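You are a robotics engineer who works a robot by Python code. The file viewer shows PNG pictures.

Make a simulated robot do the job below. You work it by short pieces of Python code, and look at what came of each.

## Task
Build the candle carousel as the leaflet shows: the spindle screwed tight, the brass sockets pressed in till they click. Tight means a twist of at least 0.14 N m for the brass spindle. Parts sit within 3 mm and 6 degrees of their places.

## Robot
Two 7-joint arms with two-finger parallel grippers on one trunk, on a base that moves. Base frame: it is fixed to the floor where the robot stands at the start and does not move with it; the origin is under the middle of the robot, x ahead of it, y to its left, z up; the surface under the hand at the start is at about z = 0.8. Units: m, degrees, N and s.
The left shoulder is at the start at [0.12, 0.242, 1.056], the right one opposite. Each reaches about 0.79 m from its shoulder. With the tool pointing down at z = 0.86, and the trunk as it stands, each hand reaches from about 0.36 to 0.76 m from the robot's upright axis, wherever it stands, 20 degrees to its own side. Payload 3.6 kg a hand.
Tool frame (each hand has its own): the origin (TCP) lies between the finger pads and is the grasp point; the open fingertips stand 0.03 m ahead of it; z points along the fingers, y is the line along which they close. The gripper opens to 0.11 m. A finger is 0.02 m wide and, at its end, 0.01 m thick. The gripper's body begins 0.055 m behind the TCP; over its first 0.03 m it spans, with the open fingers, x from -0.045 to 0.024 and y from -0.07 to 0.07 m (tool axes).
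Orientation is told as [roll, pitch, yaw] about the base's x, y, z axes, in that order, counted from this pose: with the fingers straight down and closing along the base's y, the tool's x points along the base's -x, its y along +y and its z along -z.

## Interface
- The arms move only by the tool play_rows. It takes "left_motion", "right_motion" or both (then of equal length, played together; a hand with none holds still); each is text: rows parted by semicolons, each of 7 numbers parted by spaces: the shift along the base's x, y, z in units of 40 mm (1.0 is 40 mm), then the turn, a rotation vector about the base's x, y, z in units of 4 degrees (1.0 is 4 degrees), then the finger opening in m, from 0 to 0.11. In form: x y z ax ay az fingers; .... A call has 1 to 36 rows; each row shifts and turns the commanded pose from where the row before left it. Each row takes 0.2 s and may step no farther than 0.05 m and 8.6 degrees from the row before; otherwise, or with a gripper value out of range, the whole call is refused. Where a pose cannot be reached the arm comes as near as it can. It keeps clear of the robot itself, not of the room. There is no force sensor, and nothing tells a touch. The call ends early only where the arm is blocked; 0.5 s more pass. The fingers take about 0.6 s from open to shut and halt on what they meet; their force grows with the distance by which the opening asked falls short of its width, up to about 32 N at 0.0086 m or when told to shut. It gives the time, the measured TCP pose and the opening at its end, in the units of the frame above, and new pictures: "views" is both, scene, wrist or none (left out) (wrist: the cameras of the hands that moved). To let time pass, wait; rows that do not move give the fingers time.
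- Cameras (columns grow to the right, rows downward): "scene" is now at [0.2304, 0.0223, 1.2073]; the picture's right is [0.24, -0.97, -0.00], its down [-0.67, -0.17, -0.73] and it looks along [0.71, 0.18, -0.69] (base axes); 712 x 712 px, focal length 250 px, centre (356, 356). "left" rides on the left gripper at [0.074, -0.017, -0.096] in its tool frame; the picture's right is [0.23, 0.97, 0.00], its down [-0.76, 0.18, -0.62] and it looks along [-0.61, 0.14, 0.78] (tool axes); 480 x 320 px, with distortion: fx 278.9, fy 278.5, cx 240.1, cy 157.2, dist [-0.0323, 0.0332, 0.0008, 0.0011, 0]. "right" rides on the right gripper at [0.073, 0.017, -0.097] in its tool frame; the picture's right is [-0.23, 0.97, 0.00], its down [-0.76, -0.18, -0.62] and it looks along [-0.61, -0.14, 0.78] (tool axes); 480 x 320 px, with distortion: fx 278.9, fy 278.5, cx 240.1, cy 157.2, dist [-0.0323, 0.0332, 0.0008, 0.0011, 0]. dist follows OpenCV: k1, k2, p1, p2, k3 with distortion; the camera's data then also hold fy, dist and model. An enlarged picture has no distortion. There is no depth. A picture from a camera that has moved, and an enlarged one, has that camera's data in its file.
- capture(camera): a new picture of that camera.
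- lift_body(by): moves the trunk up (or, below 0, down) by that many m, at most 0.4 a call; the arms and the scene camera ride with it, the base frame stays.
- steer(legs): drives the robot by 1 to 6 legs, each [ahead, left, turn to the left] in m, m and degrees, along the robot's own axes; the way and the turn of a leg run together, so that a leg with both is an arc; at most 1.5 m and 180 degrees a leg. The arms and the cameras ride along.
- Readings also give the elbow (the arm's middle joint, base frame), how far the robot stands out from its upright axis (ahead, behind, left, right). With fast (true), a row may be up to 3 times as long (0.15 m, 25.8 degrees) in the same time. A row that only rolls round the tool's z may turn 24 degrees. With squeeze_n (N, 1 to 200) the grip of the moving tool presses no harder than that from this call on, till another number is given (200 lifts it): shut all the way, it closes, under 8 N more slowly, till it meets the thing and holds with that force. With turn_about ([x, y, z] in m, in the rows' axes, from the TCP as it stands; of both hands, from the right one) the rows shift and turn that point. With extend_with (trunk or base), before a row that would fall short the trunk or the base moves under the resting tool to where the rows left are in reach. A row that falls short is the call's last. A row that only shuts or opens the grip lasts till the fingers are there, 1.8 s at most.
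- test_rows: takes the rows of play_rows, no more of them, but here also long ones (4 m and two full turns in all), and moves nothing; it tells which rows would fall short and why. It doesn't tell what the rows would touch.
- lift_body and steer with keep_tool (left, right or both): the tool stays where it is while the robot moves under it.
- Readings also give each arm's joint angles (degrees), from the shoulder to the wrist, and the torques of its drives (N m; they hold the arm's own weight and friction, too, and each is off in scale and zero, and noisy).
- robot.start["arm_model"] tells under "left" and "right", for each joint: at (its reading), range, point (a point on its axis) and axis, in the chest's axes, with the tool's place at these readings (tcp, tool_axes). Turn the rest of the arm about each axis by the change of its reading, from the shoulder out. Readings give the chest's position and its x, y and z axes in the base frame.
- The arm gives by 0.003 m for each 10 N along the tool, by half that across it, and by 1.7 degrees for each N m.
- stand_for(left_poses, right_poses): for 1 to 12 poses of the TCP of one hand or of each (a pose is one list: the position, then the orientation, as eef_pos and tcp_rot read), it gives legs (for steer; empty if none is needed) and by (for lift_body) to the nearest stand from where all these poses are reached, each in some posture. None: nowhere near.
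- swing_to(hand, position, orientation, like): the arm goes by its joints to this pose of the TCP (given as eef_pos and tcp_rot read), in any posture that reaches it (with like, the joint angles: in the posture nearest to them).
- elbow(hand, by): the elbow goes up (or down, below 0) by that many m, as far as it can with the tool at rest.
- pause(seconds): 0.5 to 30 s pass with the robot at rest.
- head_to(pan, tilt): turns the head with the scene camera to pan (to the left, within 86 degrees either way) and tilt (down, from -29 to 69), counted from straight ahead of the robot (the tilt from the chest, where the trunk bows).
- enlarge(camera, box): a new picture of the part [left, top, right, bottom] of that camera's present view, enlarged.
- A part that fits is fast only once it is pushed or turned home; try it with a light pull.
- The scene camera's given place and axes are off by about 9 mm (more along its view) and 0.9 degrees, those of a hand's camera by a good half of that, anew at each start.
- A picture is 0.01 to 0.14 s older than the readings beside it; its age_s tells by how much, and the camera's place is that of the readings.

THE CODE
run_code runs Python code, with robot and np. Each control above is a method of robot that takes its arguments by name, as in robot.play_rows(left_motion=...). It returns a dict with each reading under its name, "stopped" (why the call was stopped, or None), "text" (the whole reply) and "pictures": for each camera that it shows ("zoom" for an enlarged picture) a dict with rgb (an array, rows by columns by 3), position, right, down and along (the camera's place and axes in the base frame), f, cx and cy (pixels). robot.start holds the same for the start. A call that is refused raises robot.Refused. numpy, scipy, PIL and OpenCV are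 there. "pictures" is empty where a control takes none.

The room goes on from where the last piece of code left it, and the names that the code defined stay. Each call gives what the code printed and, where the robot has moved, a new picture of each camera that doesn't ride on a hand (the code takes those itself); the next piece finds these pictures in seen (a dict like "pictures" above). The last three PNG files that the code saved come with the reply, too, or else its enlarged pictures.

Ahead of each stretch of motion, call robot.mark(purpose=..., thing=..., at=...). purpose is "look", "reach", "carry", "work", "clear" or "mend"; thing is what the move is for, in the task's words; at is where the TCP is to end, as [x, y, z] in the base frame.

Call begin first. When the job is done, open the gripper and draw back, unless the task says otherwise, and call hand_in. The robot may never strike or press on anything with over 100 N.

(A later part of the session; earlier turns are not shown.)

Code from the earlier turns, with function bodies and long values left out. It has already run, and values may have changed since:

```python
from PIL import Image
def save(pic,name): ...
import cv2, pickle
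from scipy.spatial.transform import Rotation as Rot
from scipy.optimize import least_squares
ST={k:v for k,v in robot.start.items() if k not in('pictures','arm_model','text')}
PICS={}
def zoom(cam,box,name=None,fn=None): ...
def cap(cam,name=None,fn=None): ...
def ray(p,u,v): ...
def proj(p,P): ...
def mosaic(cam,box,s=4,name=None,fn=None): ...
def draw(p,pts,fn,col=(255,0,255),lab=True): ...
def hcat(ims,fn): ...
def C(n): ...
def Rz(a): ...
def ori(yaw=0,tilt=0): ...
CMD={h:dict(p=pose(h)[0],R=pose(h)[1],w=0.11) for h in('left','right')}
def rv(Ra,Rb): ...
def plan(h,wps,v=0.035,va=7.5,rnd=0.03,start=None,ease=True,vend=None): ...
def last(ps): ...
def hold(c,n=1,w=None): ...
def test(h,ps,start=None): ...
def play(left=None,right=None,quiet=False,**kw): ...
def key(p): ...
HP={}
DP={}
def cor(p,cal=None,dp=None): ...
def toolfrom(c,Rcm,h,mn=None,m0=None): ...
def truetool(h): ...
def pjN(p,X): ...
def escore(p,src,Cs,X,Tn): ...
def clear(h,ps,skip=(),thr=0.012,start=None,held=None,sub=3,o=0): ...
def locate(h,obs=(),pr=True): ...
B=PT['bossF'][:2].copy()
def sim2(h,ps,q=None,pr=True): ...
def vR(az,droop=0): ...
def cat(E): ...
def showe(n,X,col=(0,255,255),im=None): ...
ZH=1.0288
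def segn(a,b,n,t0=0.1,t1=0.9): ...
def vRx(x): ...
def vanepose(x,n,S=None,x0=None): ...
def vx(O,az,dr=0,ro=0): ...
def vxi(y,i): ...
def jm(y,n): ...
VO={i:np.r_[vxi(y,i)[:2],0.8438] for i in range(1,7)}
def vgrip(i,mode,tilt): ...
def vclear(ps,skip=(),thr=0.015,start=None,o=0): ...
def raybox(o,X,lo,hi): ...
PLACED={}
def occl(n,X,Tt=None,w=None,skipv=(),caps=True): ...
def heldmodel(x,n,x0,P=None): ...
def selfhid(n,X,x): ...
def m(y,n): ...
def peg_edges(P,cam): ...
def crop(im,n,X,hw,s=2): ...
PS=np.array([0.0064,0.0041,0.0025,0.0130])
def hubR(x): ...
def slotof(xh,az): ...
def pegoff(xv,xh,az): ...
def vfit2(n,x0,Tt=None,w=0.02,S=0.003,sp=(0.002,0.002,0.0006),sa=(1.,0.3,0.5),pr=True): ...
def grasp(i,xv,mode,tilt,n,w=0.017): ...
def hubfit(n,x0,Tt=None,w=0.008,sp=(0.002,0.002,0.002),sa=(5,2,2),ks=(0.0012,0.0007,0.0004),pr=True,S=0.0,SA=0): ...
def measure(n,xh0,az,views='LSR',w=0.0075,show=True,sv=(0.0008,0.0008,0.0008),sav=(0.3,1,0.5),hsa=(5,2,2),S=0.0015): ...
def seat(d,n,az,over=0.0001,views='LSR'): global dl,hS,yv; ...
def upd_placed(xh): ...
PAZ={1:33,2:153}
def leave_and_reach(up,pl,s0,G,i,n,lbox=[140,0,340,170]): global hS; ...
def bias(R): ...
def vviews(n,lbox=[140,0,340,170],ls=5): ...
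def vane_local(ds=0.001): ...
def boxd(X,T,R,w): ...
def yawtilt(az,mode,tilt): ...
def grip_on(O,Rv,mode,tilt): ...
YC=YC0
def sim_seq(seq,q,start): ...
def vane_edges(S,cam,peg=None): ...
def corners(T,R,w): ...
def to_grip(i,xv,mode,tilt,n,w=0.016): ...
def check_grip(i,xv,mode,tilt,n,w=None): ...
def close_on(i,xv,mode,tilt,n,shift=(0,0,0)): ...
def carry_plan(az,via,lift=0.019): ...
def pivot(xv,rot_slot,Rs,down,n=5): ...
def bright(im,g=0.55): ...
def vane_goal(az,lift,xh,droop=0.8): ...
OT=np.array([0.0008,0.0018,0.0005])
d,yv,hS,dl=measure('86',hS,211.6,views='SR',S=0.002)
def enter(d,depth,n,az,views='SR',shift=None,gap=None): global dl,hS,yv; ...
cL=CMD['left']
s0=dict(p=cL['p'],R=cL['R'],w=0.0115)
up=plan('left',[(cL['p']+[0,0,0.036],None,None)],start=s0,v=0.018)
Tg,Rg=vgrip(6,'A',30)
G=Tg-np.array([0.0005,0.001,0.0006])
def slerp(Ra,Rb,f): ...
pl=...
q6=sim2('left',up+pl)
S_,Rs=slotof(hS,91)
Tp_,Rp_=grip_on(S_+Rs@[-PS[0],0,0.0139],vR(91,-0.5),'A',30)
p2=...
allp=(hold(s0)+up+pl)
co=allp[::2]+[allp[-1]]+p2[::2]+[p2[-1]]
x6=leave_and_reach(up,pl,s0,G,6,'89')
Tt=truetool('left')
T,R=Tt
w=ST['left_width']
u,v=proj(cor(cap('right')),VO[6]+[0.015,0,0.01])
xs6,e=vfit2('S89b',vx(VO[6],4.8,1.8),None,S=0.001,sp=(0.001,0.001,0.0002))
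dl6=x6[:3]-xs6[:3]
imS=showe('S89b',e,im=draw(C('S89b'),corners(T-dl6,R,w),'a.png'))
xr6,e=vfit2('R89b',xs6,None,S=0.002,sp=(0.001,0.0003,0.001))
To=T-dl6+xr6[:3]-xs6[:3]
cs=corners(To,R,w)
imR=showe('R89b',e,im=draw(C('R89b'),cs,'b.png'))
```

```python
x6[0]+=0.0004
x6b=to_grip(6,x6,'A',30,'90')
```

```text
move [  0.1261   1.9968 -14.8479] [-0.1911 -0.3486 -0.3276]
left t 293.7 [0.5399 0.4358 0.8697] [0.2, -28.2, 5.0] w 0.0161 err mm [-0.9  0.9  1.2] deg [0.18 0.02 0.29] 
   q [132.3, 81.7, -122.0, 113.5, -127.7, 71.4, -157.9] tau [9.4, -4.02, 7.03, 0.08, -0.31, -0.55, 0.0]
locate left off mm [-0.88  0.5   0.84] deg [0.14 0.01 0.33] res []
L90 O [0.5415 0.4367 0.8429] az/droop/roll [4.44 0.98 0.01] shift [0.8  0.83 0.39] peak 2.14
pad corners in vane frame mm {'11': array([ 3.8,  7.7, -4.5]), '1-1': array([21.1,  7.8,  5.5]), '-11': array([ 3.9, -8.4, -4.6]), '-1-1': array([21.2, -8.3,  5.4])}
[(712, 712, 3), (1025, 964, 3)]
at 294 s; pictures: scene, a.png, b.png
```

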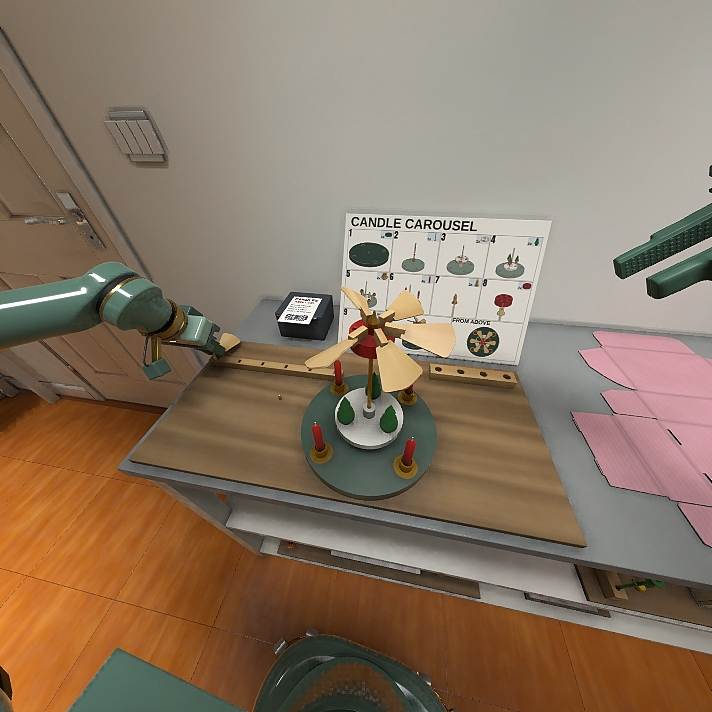

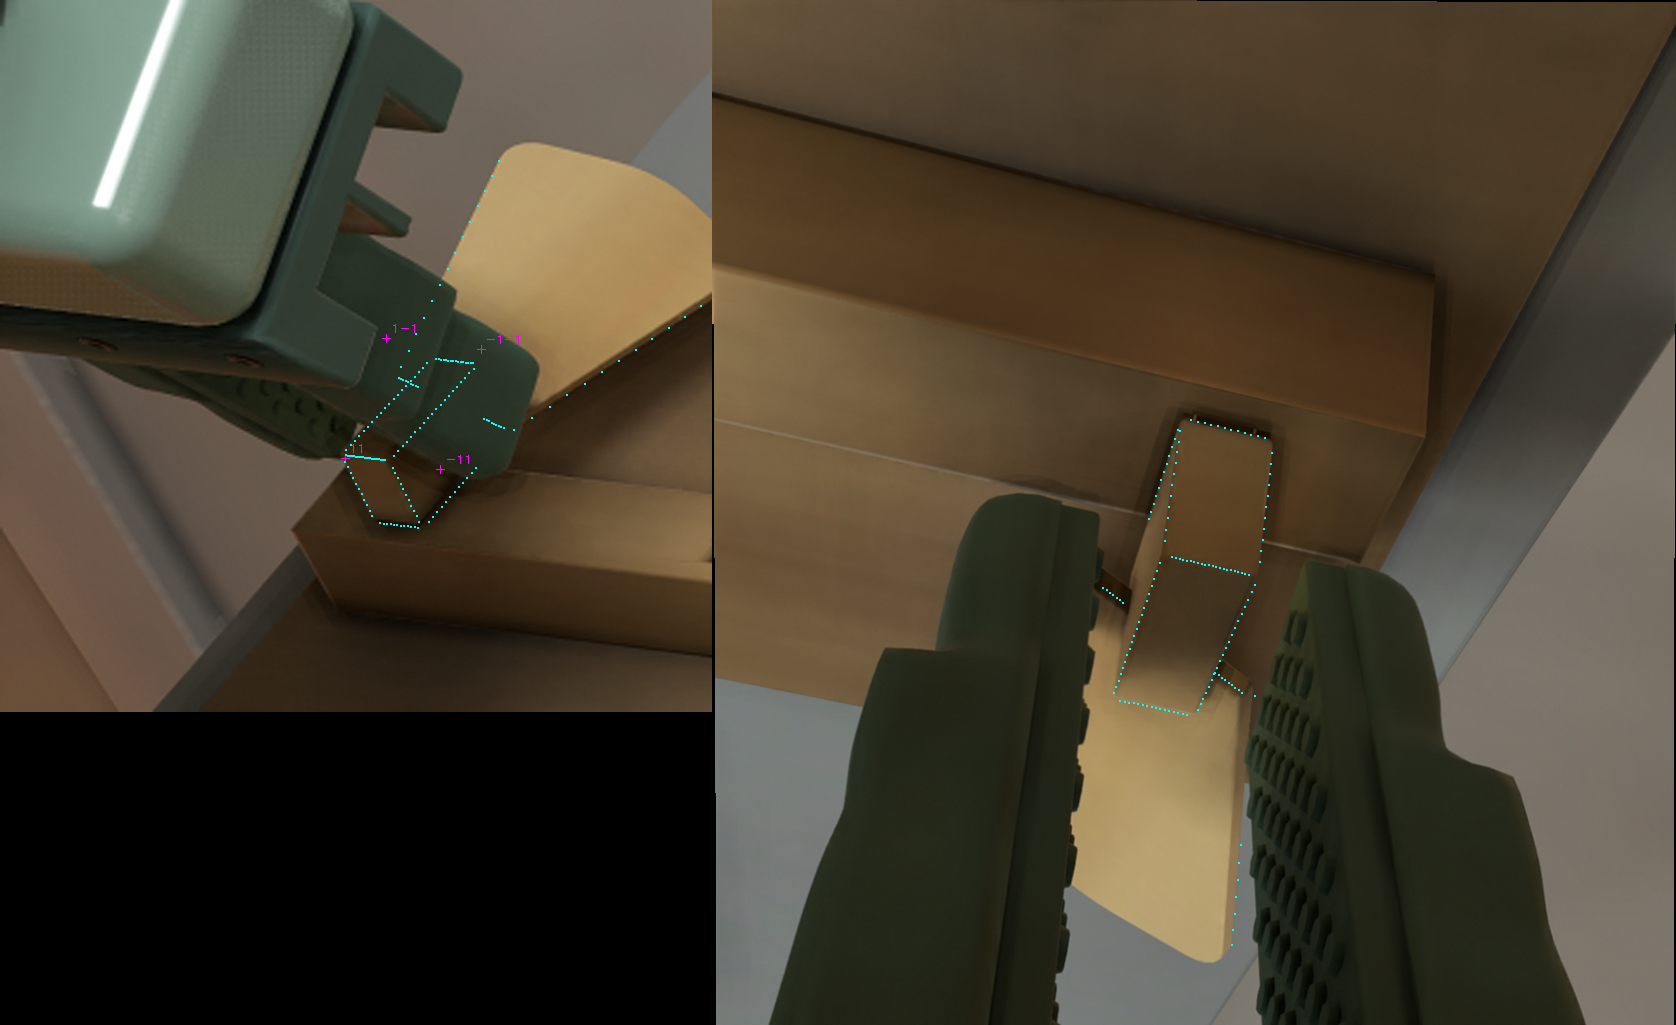

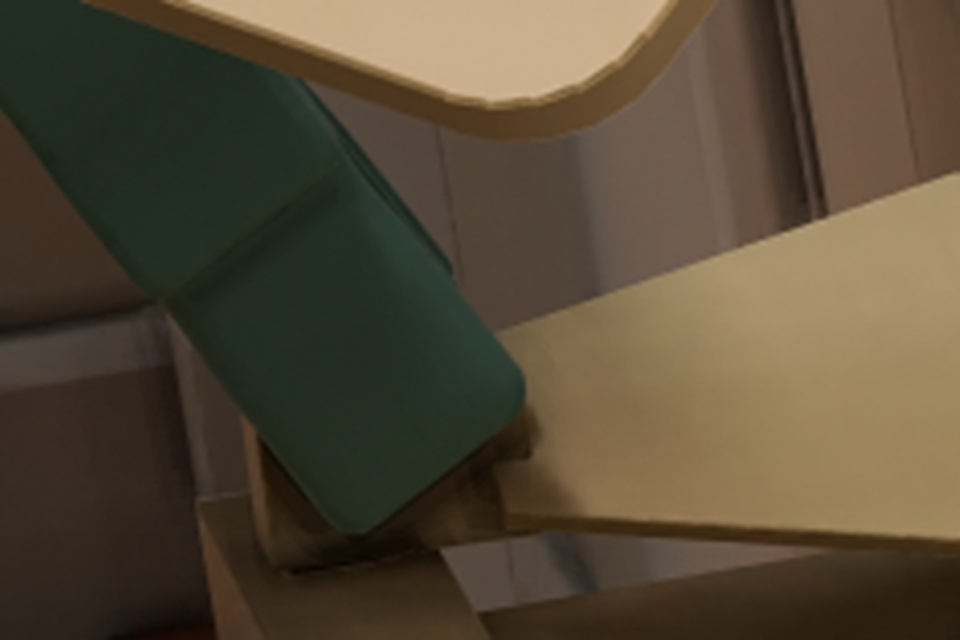

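```python
def side_overlay(n,i,cx,cz,w=0.016):
    xr,e=vfit2(n,vx(VO[i],4.8,1.8),None,S=0.003,sp=(0.001,0.0003,0.0003),pr=False)
    return xr,e
def finger_outline(O,cx,cz,w=0.016,t=0.008):
    Rv=vR(4.8,1.8);a=np.radians(30);ex=np.array([np.cos(a),0,np.sin(a)]);up_=np.array([-np.sin(a),0,np.cos(a)]);c=np.array([cx,-w/2-t,cz])
    X=cat([segn(c,c+ex*0.02,20),segn(c,c+up_*0.022,20),segn(c+ex*0.02,c+ex*0.02+up_*0.022,20)]);return O+X[0]@Rv.T,X[1]@Rv.T
ims=[]
for n,i,off_ in(('R84',5,None),('R90',6,None)):
    p=C(n);H_,W_=p['rgb'].shape[:2]
    uv={'R84':(262,587),'R90':(285,571)}[n];u,v=W_-1-uv[0]/2,H_-1-uv[1]/2
    ref=VO[i]+vR(4.8,1.8)@[0,-0.004,-0.0139];o,dd=ray(p,u,v);Pp=o+dd*(ref[1]-o[1])/dd[1];O=VO[i]+Pp-ref
    best=[]
    for cx in np.arange(0,0.011,0.0002):
        for cz in np.arange(-0.010,-0.001,0.0002):
            X,Tn=finger_outline(O,cx,cz);best.append((escore(p,PICS[n],np.zeros((1,3)),X,Tn)[0],cx,cz))
    b=max(best);print(n,'vane shift',(O-VO[i])*1000,'corner',np.round(np.array(b[1:])*1000,1))
    im=showe(n,finger_outline(O,*b[1:])[0],(255,0,255));im=showe(n,vanepose(vx(O,4.8,1.8),n)[0],im=im);ims.append(cv2.resize(im[::-1,::-1],None,fx=2,fy=2))
hcat(ims,'a.png')
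```

```text
R84 vane shift [ 1.3028 -0.     -1.2275] corner [ 9.4 -6.4]
R90 vane shift [ 1.9486  0.     -1.2893] corner [ 3.8 -7.4]
[(640, 960, 3), (640, 960, 3)]
at 294 s; pictures: a.png
```

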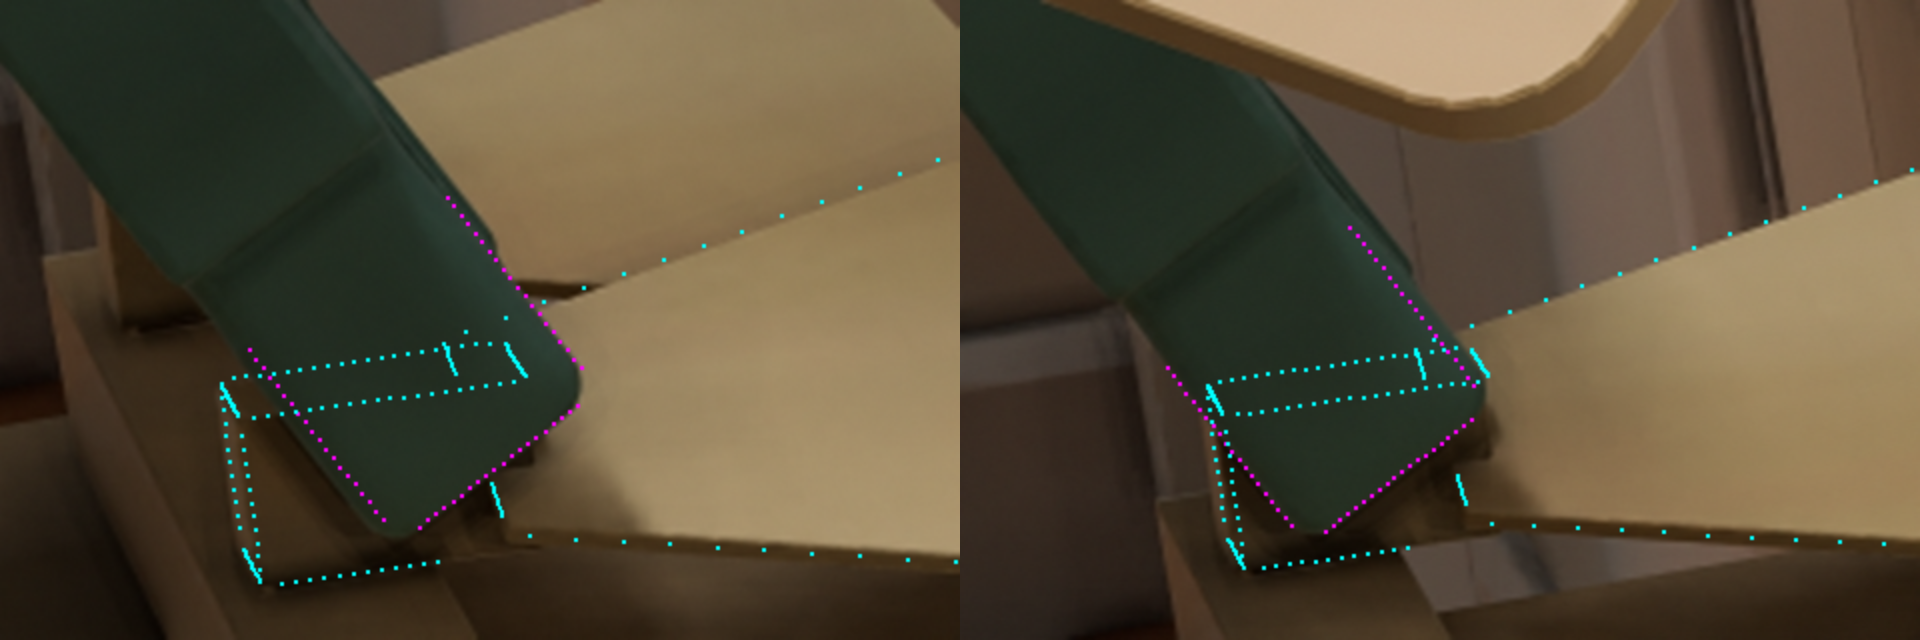

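```python
x6c=close_on(6,x6b,'A',30,'91',(0.0038,0.0002,-0.0009))
ps,H=carry_plan(90.3,[([0.52,0.34,1.07],0.4),([0.48,0.18,1.135],0.85)])
```

```text
left t 295.2 [0.5442 0.4352 0.868 ] [-0.3, -28.2, 5.3] w 0.007 err mm [-0.4 -0.2  0.4] deg [-0.26 -0.02  0.36] 
   q [131.8, 81.1, -121.8, 112.5, -126.7, 70.6, -158.0] tau [9.6, -4.98, 6.76, 0.04, -0.22, -0.62, -0.04]
locate left off mm [-0.54 -0.7  -0.32] deg [-0.23 -0.03  0.42] res []
L91 O [0.541  0.4351 0.8427] az/droop/roll [5.11 1.7  0.61] shift [-0.45 -1.65 -0.16] peak 2.56
pad corners in vane frame mm {'11': array([ 8.5,  3.8, -6.3]), '1-1': array([25.8,  4. ,  3.7]), '-11': array([ 8.6, -3.7, -6.3]), '-1-1': array([25.9, -3.5,  3.7])}
[(712, 712, 3), (1025, 964, 3)]
root origin in tool [14.2312  0.7875 20.2624]
hub tilt in slot frame [ 0.86 -2.2   0.  ]
clearance left 23 rows: {'rack-tip': (np.float64(11.0), 0), 'cap-tip': (np.float64(17.2), 22), 'p1-tip': (np.float64(14.9), 22), 'p2-tip': (np.float64(15.0), 22), 'cap-fing': (np.float64(21.9), 22)}
held clearance {'rack': (0.8, 1), 'cap': (7.5, 22), 'p1': (8.0, 22), 'p2': (7.6, 22), 'rod': (11.8, 22), 'hub': (4.1, 22), 'p4': (19.2, 22), 'p5': (18.9, 22)}
pred q [ 147.    8. -104.   88. -123.  153.  -83.] min margin 8 elbow [0.36 0.26 1.25] arm clearance {}
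every row is in reach
at 295 s; pictures: scene, a.png, b.png
```

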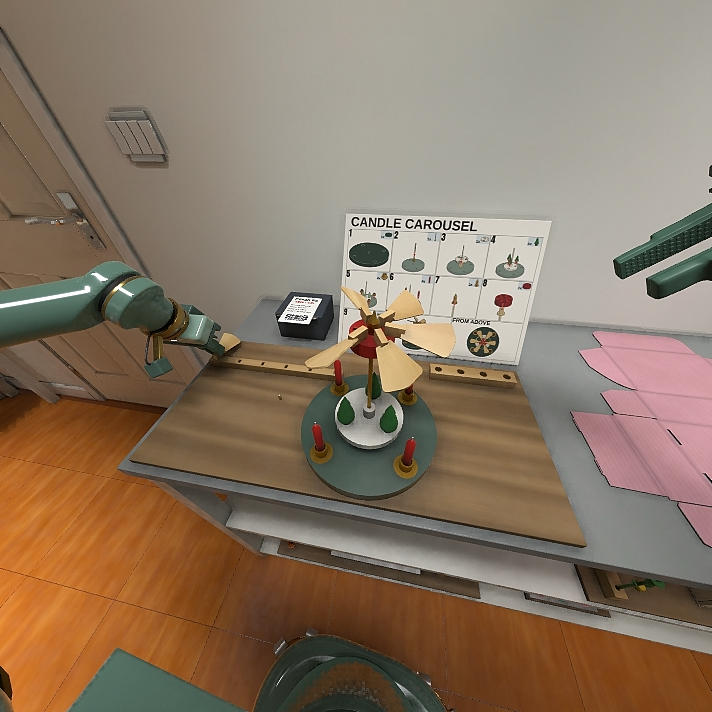

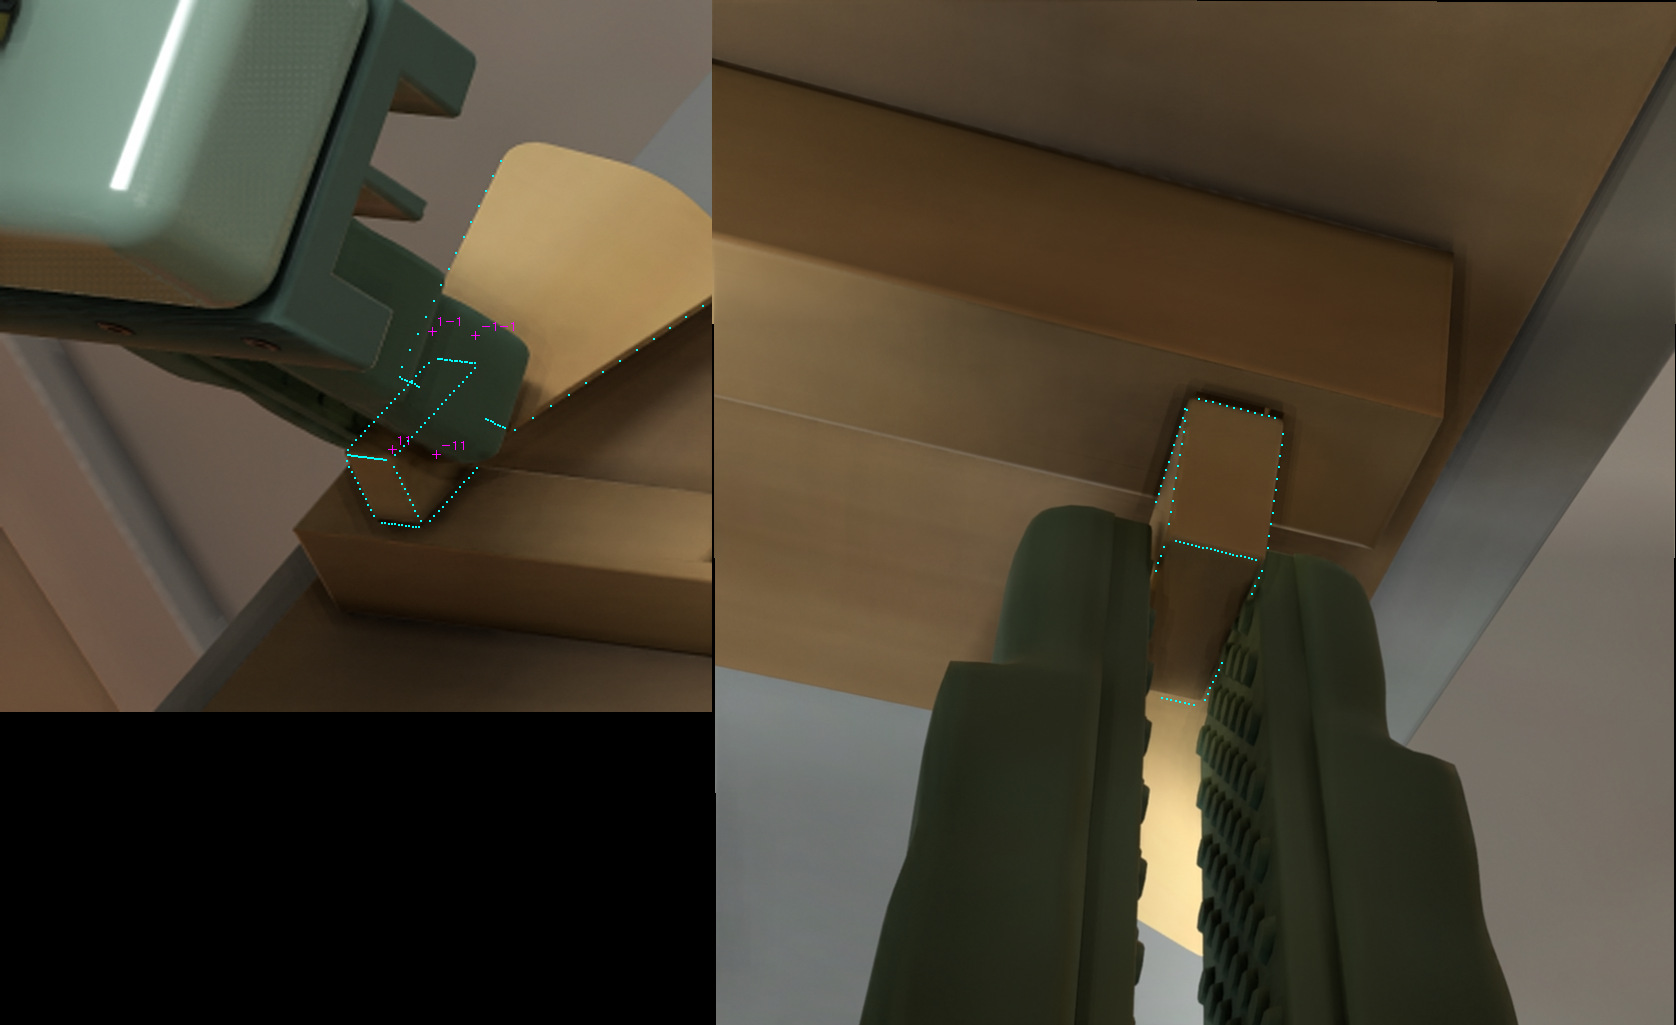

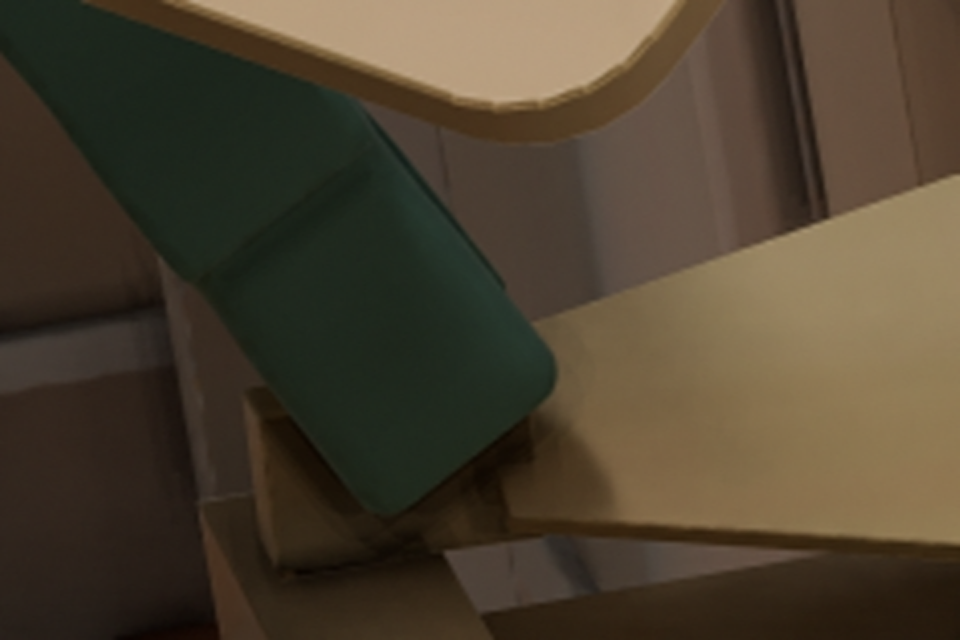

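```python
robot.mark(purpose='carry',thing='vane',at=H.tolist())
r=play(left=ps);locate('left');locate('right');vviews('92')
T,R=truetool('left');DL=-bias(R)+np.array([-0.0005,-0.001,0.0005])
d,yv,hS,dl=measure('92',hS,90.3,views='LSR',S=0.002)
hcat([bright(PICS['S92']['rgb'][100:800,250:900],0.7),bright(PICS['R92']['rgb'][::-1,::-1],0.7)],'b.png');save(PICS['L92'],'c.png')
```

```text
left t 300.2 [0.4693 0.0849 1.0861] [0.8, -30.2, 89.8] w 0.0068 err mm [2.7 0.3 0.7] deg [-0.1   0.18 -0.04] 
   q [149.0, 7.8, -107.0, 88.1, -117.0, 148.2, -80.3] tau [13.06, 3.82, 4.91, -3.92, -0.18, -0.15, -0.03]
locate left off mm [1.89 0.27 0.07] deg [-0.06  0.12 -0.06] res []
locate right off mm [-1.74 -1.   -0.39] deg [-0.03  0.07 -0.15] res []
hub S92 d mm [ 0.07 -0.34 -0.48] az,tilt [30.66  1.88  0.62] pts 57 good 0.81
hub L92 d mm [-0.16 -0.99 -0.83] az,tilt [30.91  2.2   0.67] pts 68 good 0.38
hub R92 d mm [-0.79 -0.43 -0.9 ] az,tilt [29.81  2.38  1.27] pts 26 good 0.73
vane O [0.4677 0.0835 1.061 ] az/droop/roll [90.04  0.57  1.32] shift from prior mm [ 0.04  0.02 -0.17] pts {'L92': 97, 'S92': 139, 'R92': 96} dl [-0.23 -0.65 -0.35]
peg end - slot mm: base [ 0.81 -2.39  5.05] slot frame [-2.23 -0.73  5.14] turn (slot frame) deg [ 0.71  2.45 -0.63]
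[(640, 640, 3), (640, 640, 3), (660, 660, 3)]
[(700, 650, 3), (544, 1021, 3)]
at 300 s; pictures: scene, a.png, b.png, c.png
```

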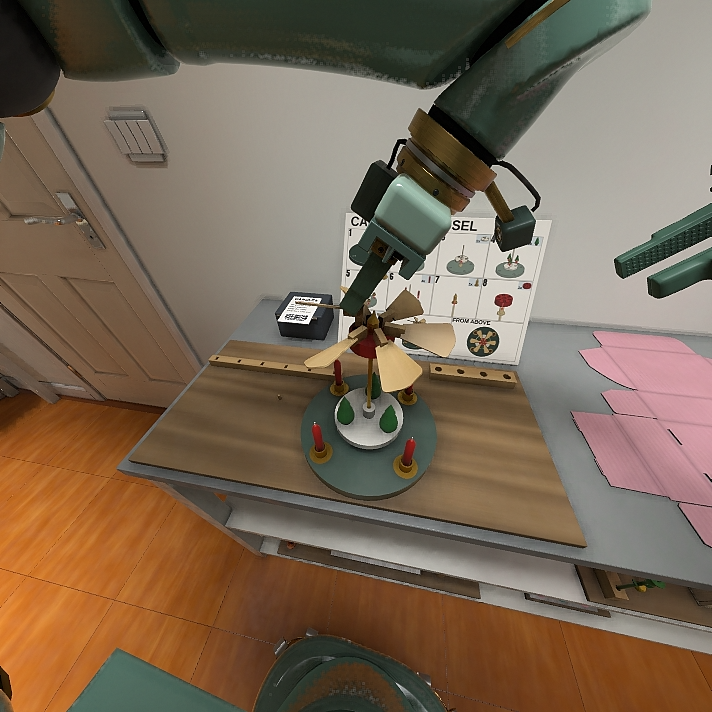

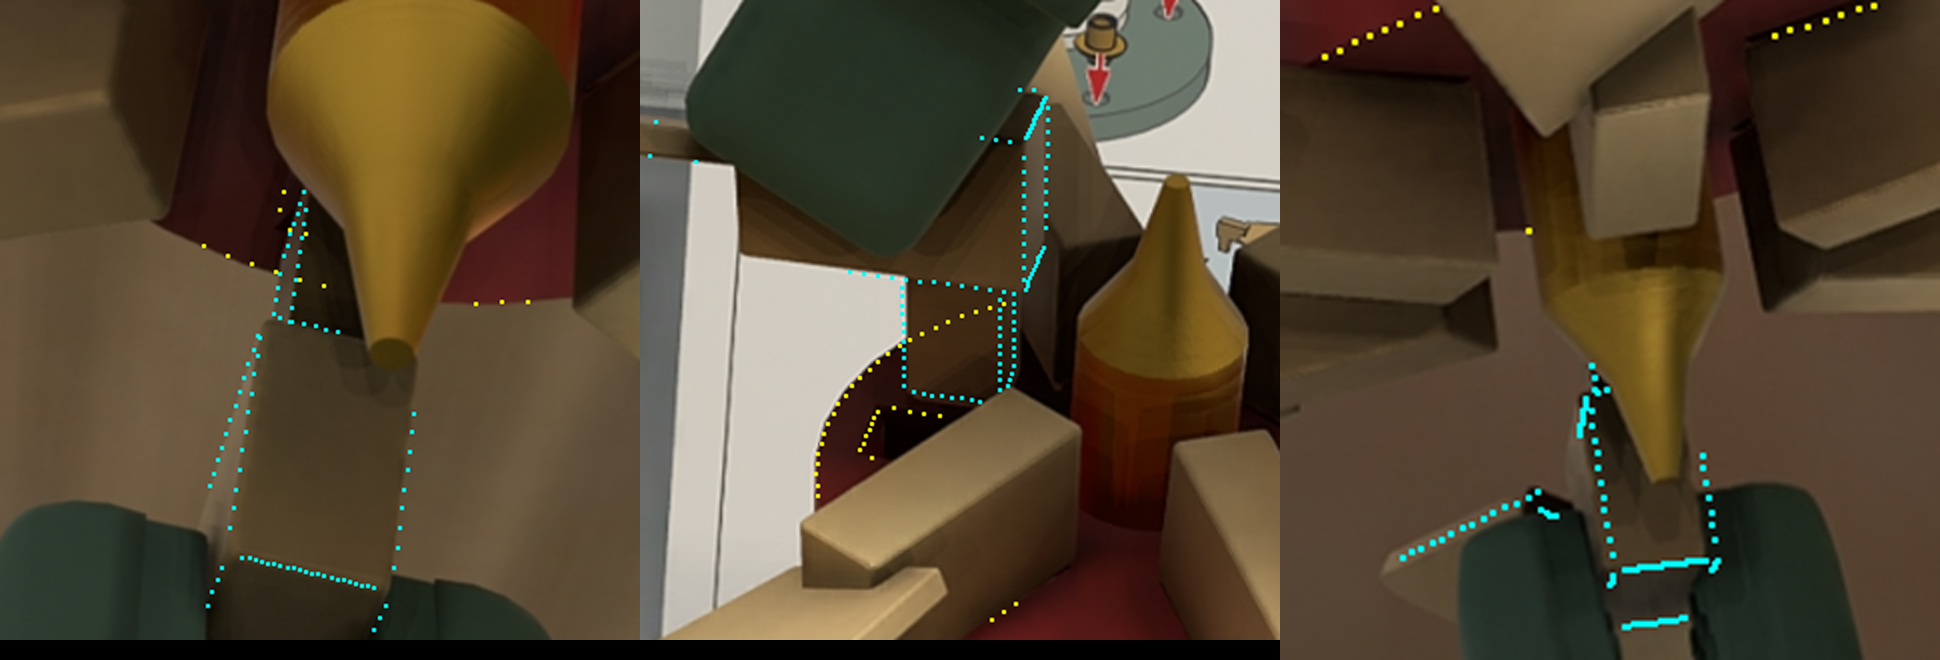

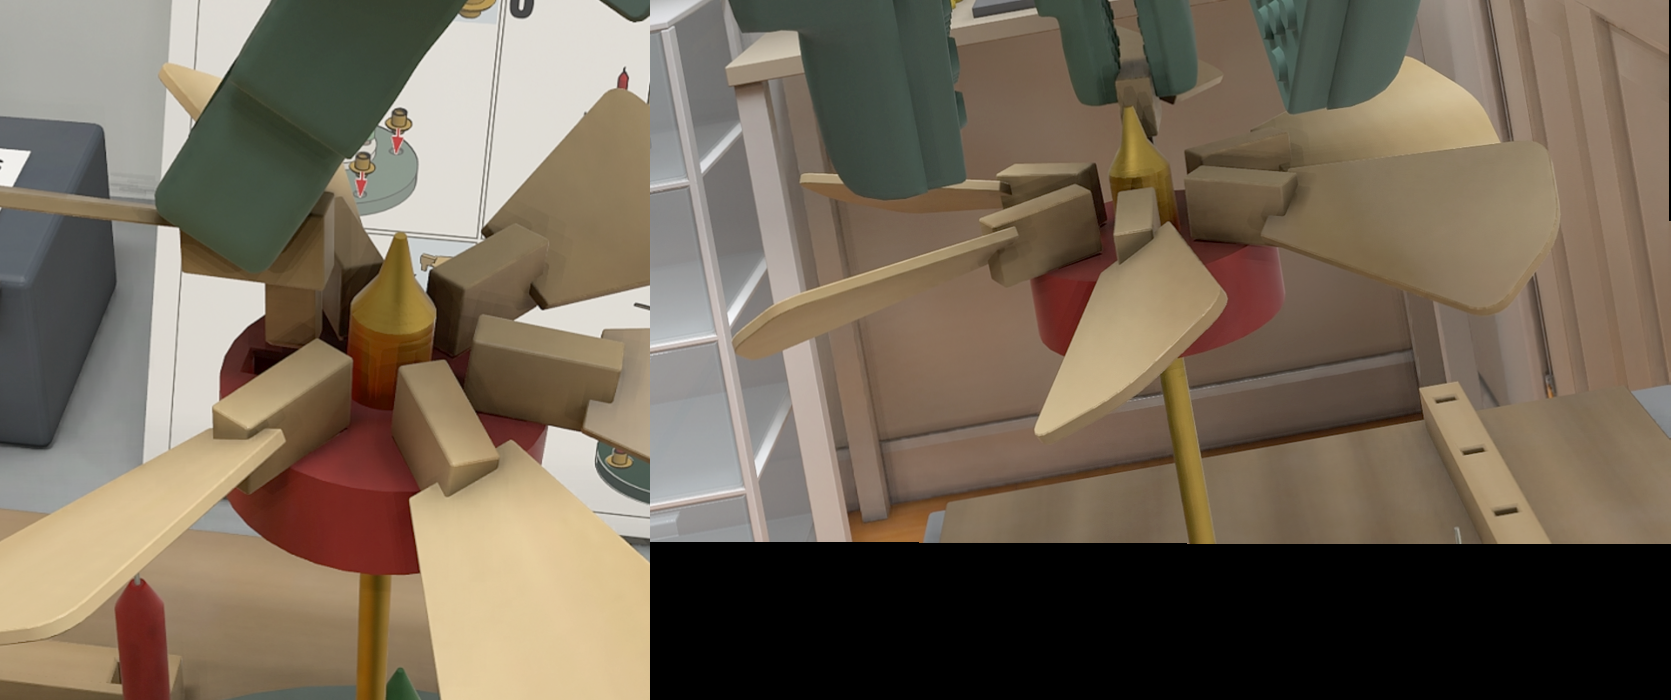

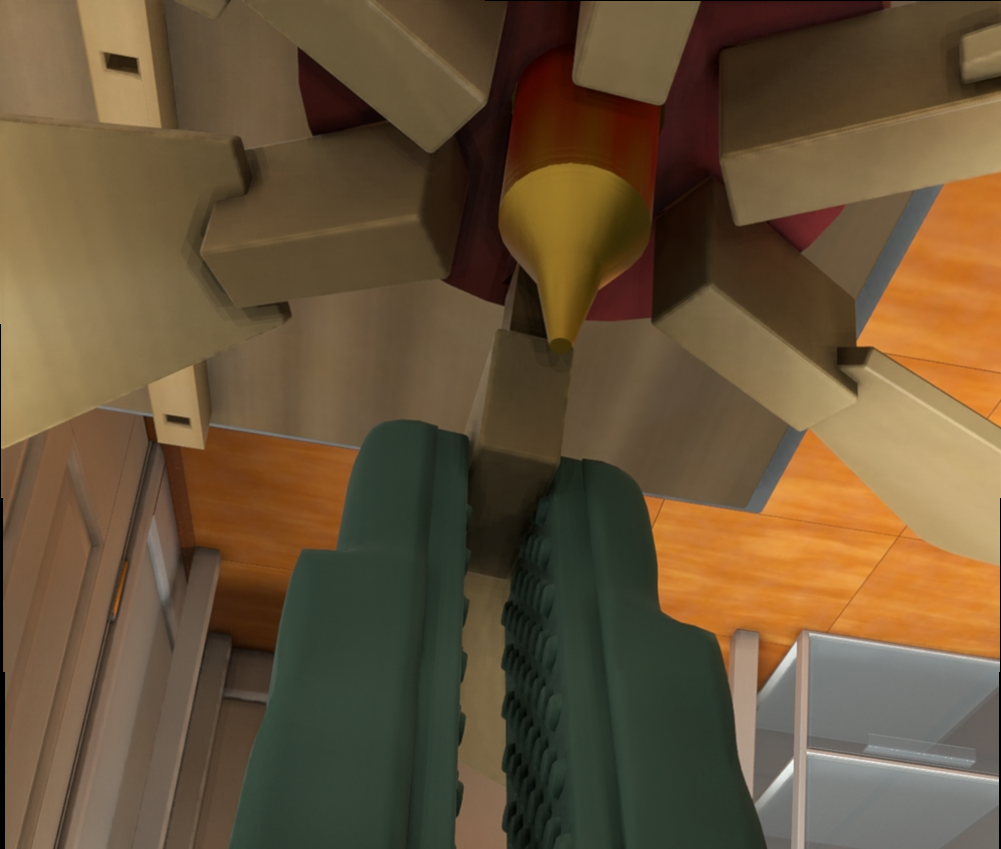

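```python
pL=C('L92')
obs={30:[(417,214),(447,278)],150:[(653,318),(708,285)],210:[(738,224),(722,163)],270:[(664,104),(573,82)],330:[(487,102),(430,152)]}
def rootpts(x):
    o=[]
    for az in obs:
        S_,Rs=slotof(x,az)
        for s in((-1,1) if True else 0): o.append(S_+Rs@[-PS[0]+0.0003,s*0.0039,0.0141])
    return np.array(o)
X=rootpts(hS);uv=pjN(pL,X);U=np.array([p for az in obs for p in obs[az]],float)
for i in range(0,10,2):
    if np.linalg.norm(uv[i:i+2]-U[i:i+2])>np.linalg.norm(uv[i:i+2]-U[i:i+2][::-1]): U[i:i+2]=U[i:i+2][::-1].copy()
s=least_squares(lambda x:np.r_[((pjN(pL,rootpts(x))-U)/3).ravel(),(x[2]-hS[2]+0.0003)/0.001,(x[4:]-hS[4:])/0.0002],hS,x_scale=0.001)
print((s.x[:3]-hS[:3])*1000,np.degrees(s.x[3:]/0.02),s.fun.round(1))
dlr=s.x[:3]-hS[:3]
# held root: inner face corners
def heldpts(x): return x[:3]+np.array([[0,-0.0039,0],[0,0.0039,0],[0,-0.0039,-0.0139],[0,0.0039,-0.0139]])@vRx(x).T
Uh=np.array([(486,447),(557,466),(497,331),(571,348)],float);print(pjN(pL,heldpts(yv)+dlr).round(),pjN(pL,heldpts(yv)+dl).round())
s2=least_squares(lambda t:np.r_[((pjN(pL,heldpts(yv)+dlr+t)-Uh)/3).ravel(),t[1]/0.0003],np.zeros(3),x_scale=0.001);print('held shift mm',s2.x*1000,s2.fun.round(1))
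y2=yv.copy();y2[:3]+=s2.x;h2=hS.copy();h2[3]=s.x[3];pegoff(y2,h2,90)
```

```text
[ 0.8098 -6.5266  5.2716] [30.9289  2.0213  0.5944] [ 1.6 -1.   2.  -0.6 -2.4  0.9  0.5 -2.  -1.6  1.4 -1.9 -2.6  0.3  1.4 -1.6  0.6  2.3 -0.7  0.8  1.2  5.6  0.2 -0. ]
[[473. 458.]
 [558. 478.]
 [493. 331.]
 [575. 351.]] [[478. 445.]
 [559. 464.]
 [497. 325.]
 [575. 344.]]
held shift mm [-0.269   0.2185 -0.9467] [-3.3  1.3  1.4  1.6 -0.2 -2.2  2.3 -1.1  0.7]
peg end - slot mm: base [ 0.63 -2.17  4.1 ] slot frame [-2.05 -0.55  4.18] turn (slot frame) deg [ 0.72  2.45 -0.9 ]
at 300 s; pictures: none, as the robot has not moved
```

```python
def rootpts(x):
    o=[]
    for az in obs:
        S_,Rs=slotof(x,az)
        for s in(-1,1): o.append(S_+Rs@[-PS[0]+x[6],s*0.0039,0.0141])
    return np.array(o)
s=least_squares(lambda x:np.r_[((pjN(pL,rootpts(x))-U)/3).ravel(),(x[2]-hS[2]+0.0003)/0.0004,(x[4:6]-hS[4:])/0.0002],np.r_[hS,0.0005],x_scale=0.001)
print((s.x[:3]-hS[:3])*1000,np.degrees(s.x[3:6]/0.02),s.x[6]*1000,s.fun.round(1));dlr=s.x[:3]-hS[:3]
s2=least_squares(lambda t:np.r_[((pjN(pL,heldpts(yv)+dlr+t)-Uh)/3).ravel(),t[1]/0.0002],np.zeros(3),x_scale=0.001);print('held shift mm',s2.x*1000,s2.fun.round(1))
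y2=yv.copy();y2[:3]+=s2.x;h2=hS.copy();h2[3]=s.x[3];d2=pegoff(y2,h2,90)
```

```text
[-0.2247 -0.6739 -0.3912] [30.8561  1.5916  0.4325] 1.610117303320277 [ 0.3  0.4  0.1 -0.7 -0.8  1.4  0.8 -0.4 -0.1  0.9  0.1 -1.5 -0.1  0.4 -0.2  0.1  0.1 -0.6 -0.1  0.2 -0.2 -0.5 -0.3]
held shift mm [-0.1151  0.0388  0.4009] [-2.4  0.5  0.8  0.4  0.3 -0.8  1.4 -0.1  0.2]
peg end - slot mm: base [ 0.76 -2.35  5.45] slot frame [-2.18 -0.67  5.53] turn (slot frame) deg [ 0.72  2.45 -0.83]
at 300 s; pictures: none, as the robot has not moved
```

```python
d=np.array([0.00085,-0.00235,0.0052])
d=enter(d,0.006,'93',90.6,views='LS');save(PICS['L93'],'c.png')
```

```text
left t 301.5 [0.4657 0.0866 1.0755] [0.8, -30.2, 89.7] w 0.0068 err mm [ 0.1 -0.3  1.3] deg [-0.1   0.18 -0.14] 
   q [147.4, 8.6, -106.1, 90.1, -117.3, 147.3, -77.8] tau [13.06, 2.68, 4.48, -4.04, -0.14, -0.15, -0.06]
locate left off mm [ 0.67 -0.2   0.38] deg [-0.15  0.17 -0.13] res []
locate right off mm [-1.72 -0.76 -0.5 ] deg [-0.04  0.11 -0.11] res []
hub S93 d mm [ 0.21 -1.02 -0.4 ] az,tilt [34.91 -0.67 -0.73] pts 66 good 0.61
hub L93 d mm [-1.13 -3.27 -0.24] az,tilt [34.87 -0.66 -0.75] pts 67 good 0.31
vane O [0.4667 0.0858 1.0498] az/droop/roll [90.32  0.25  1.09] shift from prior mm [ 0.14 -1.03  0.28] pts {'L93': 51, 'S93': 98} dl [-1.34 -2.24  0.16]
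peg end - slot mm: base [ 1.17  0.84 -5.23] slot frame [ 0.8  -1.17 -5.24] turn (slot frame) deg [ 1.8  -0.5  -4.58]
[(640, 640, 3), (640, 640, 3)]
[(700, 650, 3), (544, 1021, 3)]
at 302 s; pictures: scene, a.png, b.png, c.png
```

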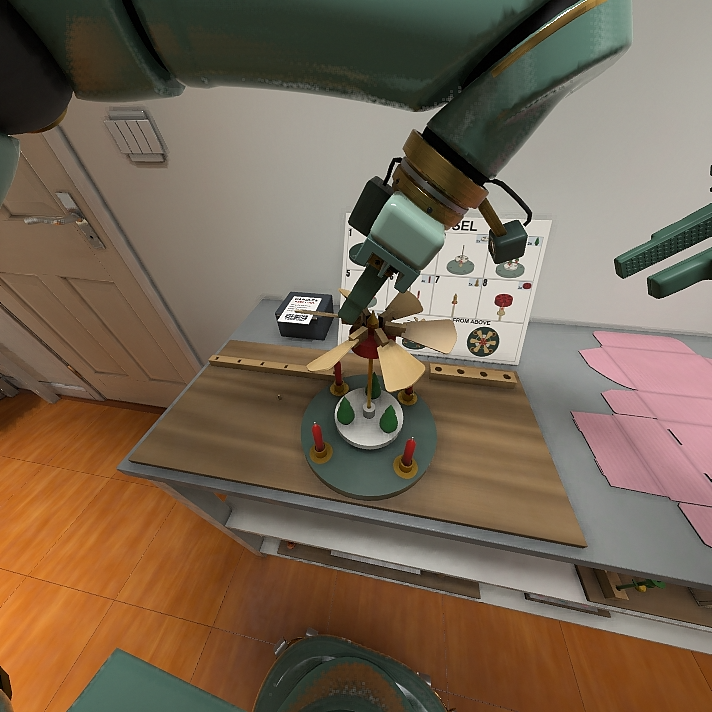

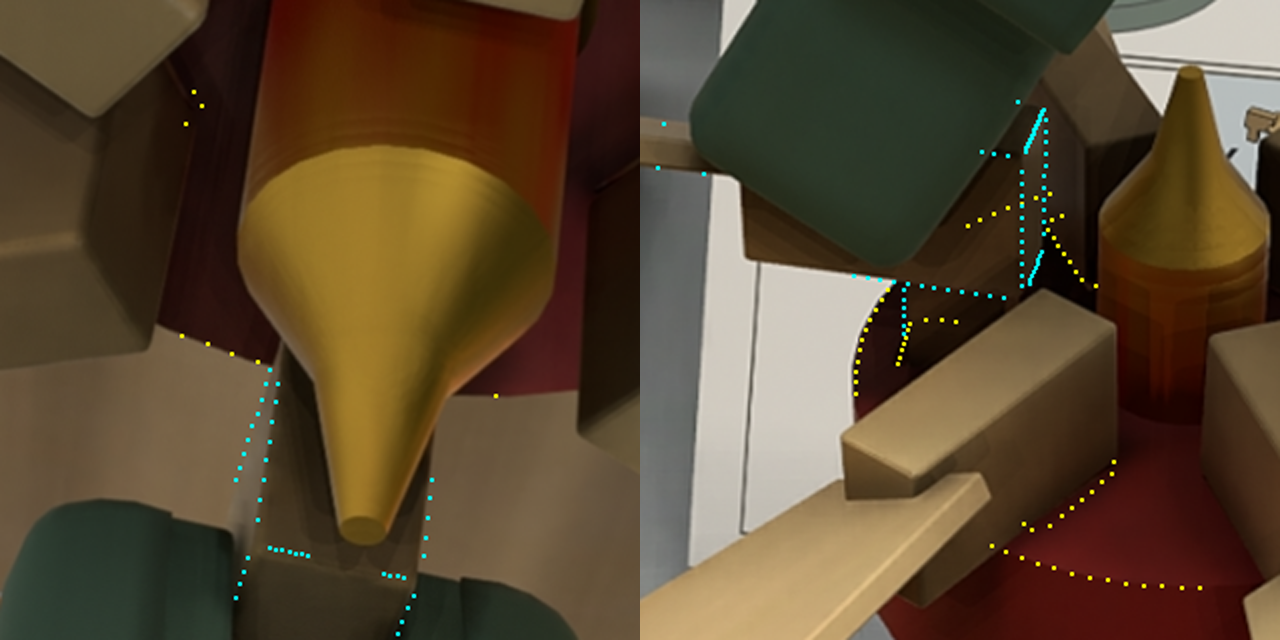

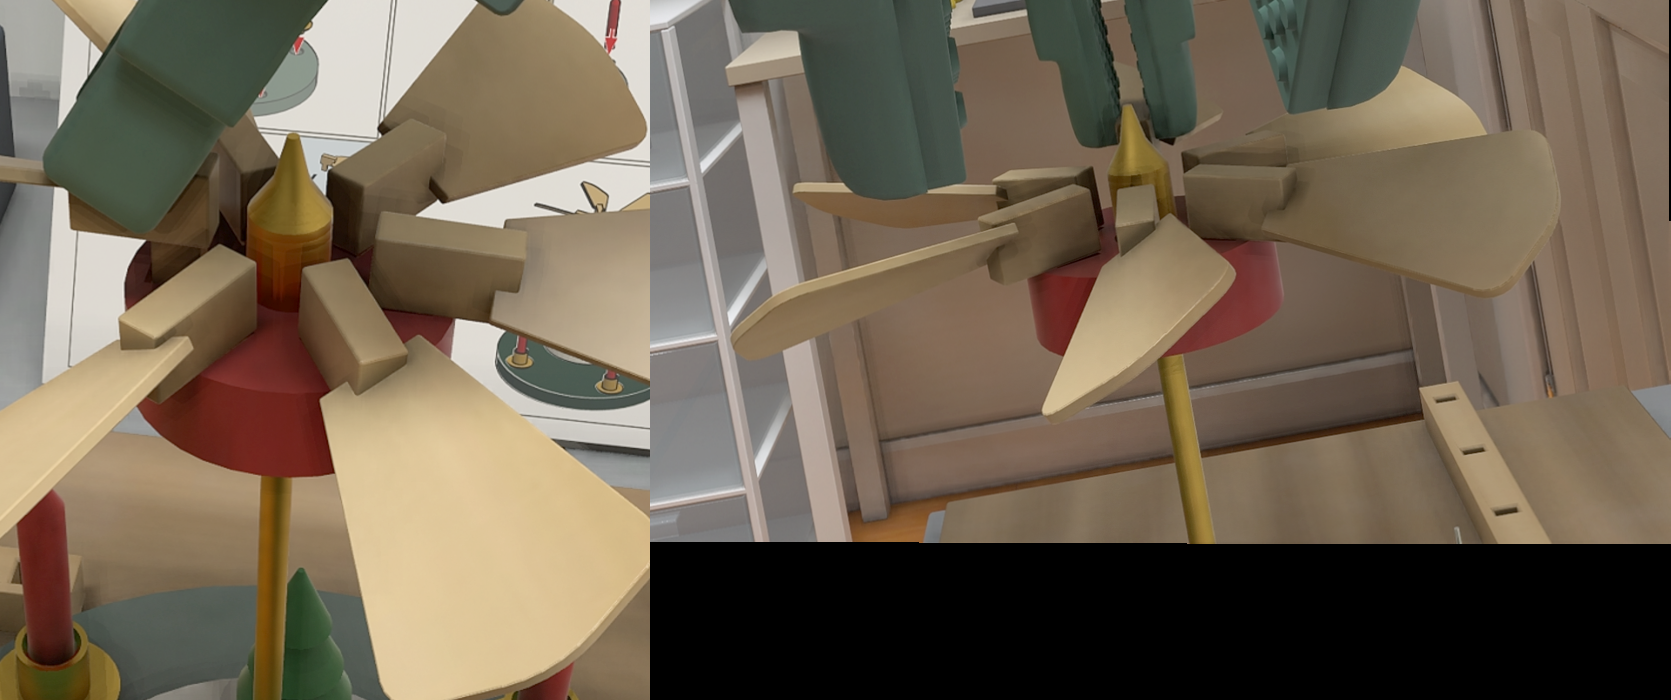

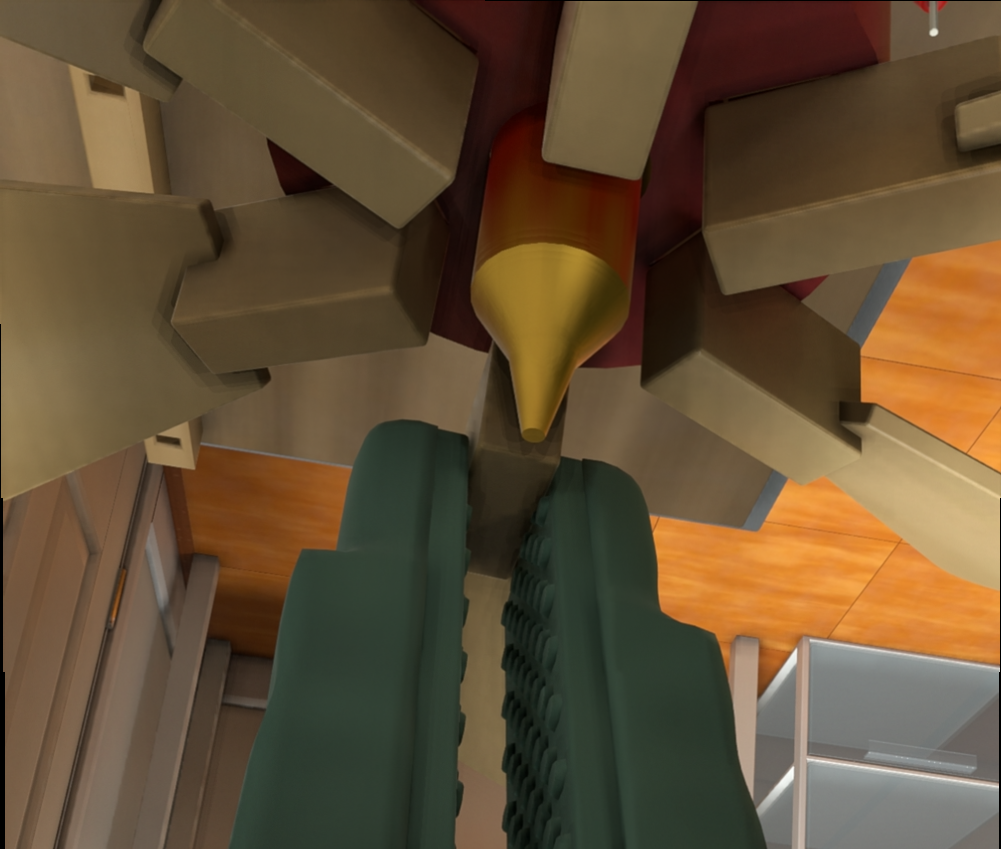

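```python
def rootfit(n,obs_,xh,Uh=Uh):
    global obs
    obs=obs_;pL=C(n);U=np.array([p for az in obs for p in obs[az]],float);uv=pjN(pL,rootpts(np.r_[xh,0.0016]))
    for i in range(0,len(U),2):
        if (uv[i+1]-uv[i])@(U[i+1]-U[i])<0: U[i:i+2]=U[i:i+2][::-1].copy()
    s=least_squares(lambda x:np.r_[((pjN(pL,rootpts(x))-U)/3).ravel(),(x[6]-0.00161)/0.0001,(x[4:6]-xh[4:])/0.0004],np.r_[xh,0.0016],x_scale=0.001)
    print('hub',((s.x[:3]-np.r_[B[:2],ZH])*1000).round(2),np.degrees(s.x[3:6]/0.02).round(2),s.fun.round(1))
    T,R=truetool('left');Rv=R@HVr['R'];e=Rot.from_matrix(Rv).as_euler('yxz');xv=np.r_[T+R@HVr['p'],e[2]*0.02,e[0]*0.02,e[1]*0.02]
    return s.x[:6],xv,pegoff(xv,s.x[:6],91)
# held vane in the tool frame, from the hover fit
k92=key(PICS['L92']);c_,Rcm_,_,_=HP[k92];d_=DP[k92];T92,R92=toolfrom(c_+Rcm_@d_[:3],Rcm_@Rot.from_rotvec(d_[3:]).as_matrix(),'left')
HVr=dict(p=R92.T@(y2[:3]+dlr-T92),R=R92.T@vRx(y2));print(HVr['p']*1000)
h0=hS.copy();h0[3]=np.radians(32)*0.02
hr,xv,dd=rootfit('L93',{30:[(391,289),(424,345)],150:[(642,385),(701,349)],210:[(724,295),(703,235)],270:[(641,180),(543,159)],330:[(452,181),(400,229)]},h0)
```

```text
[14.1179  0.856  20.1351]
hub [-0.75 -1.75 -1.55] [32.62 -1.   -0.14] [-0.1 -0.   0.6 -0.  -0.7  0.3 -0.4  0.1  0.4  0.1  0.7 -1.3 -0.4  0.4 -0.2  0.7  0.8 -0.4 -0.6  0.3  0.3 -0.3  0.5]
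peg end - slot mm: base [-0.29  0.13 -3.82] slot frame [ 0.21  0.29 -3.82] turn (slot frame) deg [ 1.49 -0.37 -2.63]
at 302 s; pictures: none, as the robot has not moved
```

```python
S_,Rs=slotof(hr,91);T,R=truetool('left');Pm=xv[:3]+vRx(xv)@[PS[0],0,-0.023];arm=T-Pm;c=CMD['left'];ps=[]
for fr,dz in((0.4,0.0005),(0.8,0.0015),(1,0.0035),(1,0.0058),(1,0.0077),(1,0.0088)):
    dR=Rot.from_rotvec(Rs@np.radians([-0.9,0.7,2.2])*fr).as_matrix();ps.append((c['p']+dR@arm-arm-[0,0,dz]-Rs[:,0]*0.0002*fr,dR@c['R'],c['w']))
print(test('left',ps))
robot.mark(purpose='carry',thing='vane',at=ps[-1][0].tolist())
r=play(left=ps);locate('left');locate('right');vviews('94')
hcat([bright(PICS['S94']['rgb'][100:800,250:900],0.7),bright(PICS['R94']['rgb'][::-1,::-1],0.7)],'b.png');save(PICS['L94'],'c.png')
u,v=proj(cor(cap('scene')),S_+[0,0,0.004]);a=zoom('scene',[u-20,v-20,u+20,v+20]);Image.fromarray(bright(a['rgb'])).save('a.png')
```

```text
every row is in reach
left t 303.0 [0.4648 0.0869 1.0672] [-0.7, -29.6, 92.8] w 0.0068 err mm [-0.2 -0.4  1.8] deg [-0.   -0.25 -0.01] 
   q [146.7, 9.2, -106.5, 91.6, -114.7, 143.8, -71.4] tau [13.3, 2.39, 4.45, -4.03, -0.02, -0.06, -0.09]
locate left off mm [-0.6  -0.59  1.13] deg [-0.03 -0.21 -0.  ] res []
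locate right off mm [-1.83 -0.7  -0.28] deg [-0.03  0.07 -0.15] res []
[(700, 650, 3), (544, 1021, 3)]
at 303 s; pictures: scene, b.png, c.png, a.png
```

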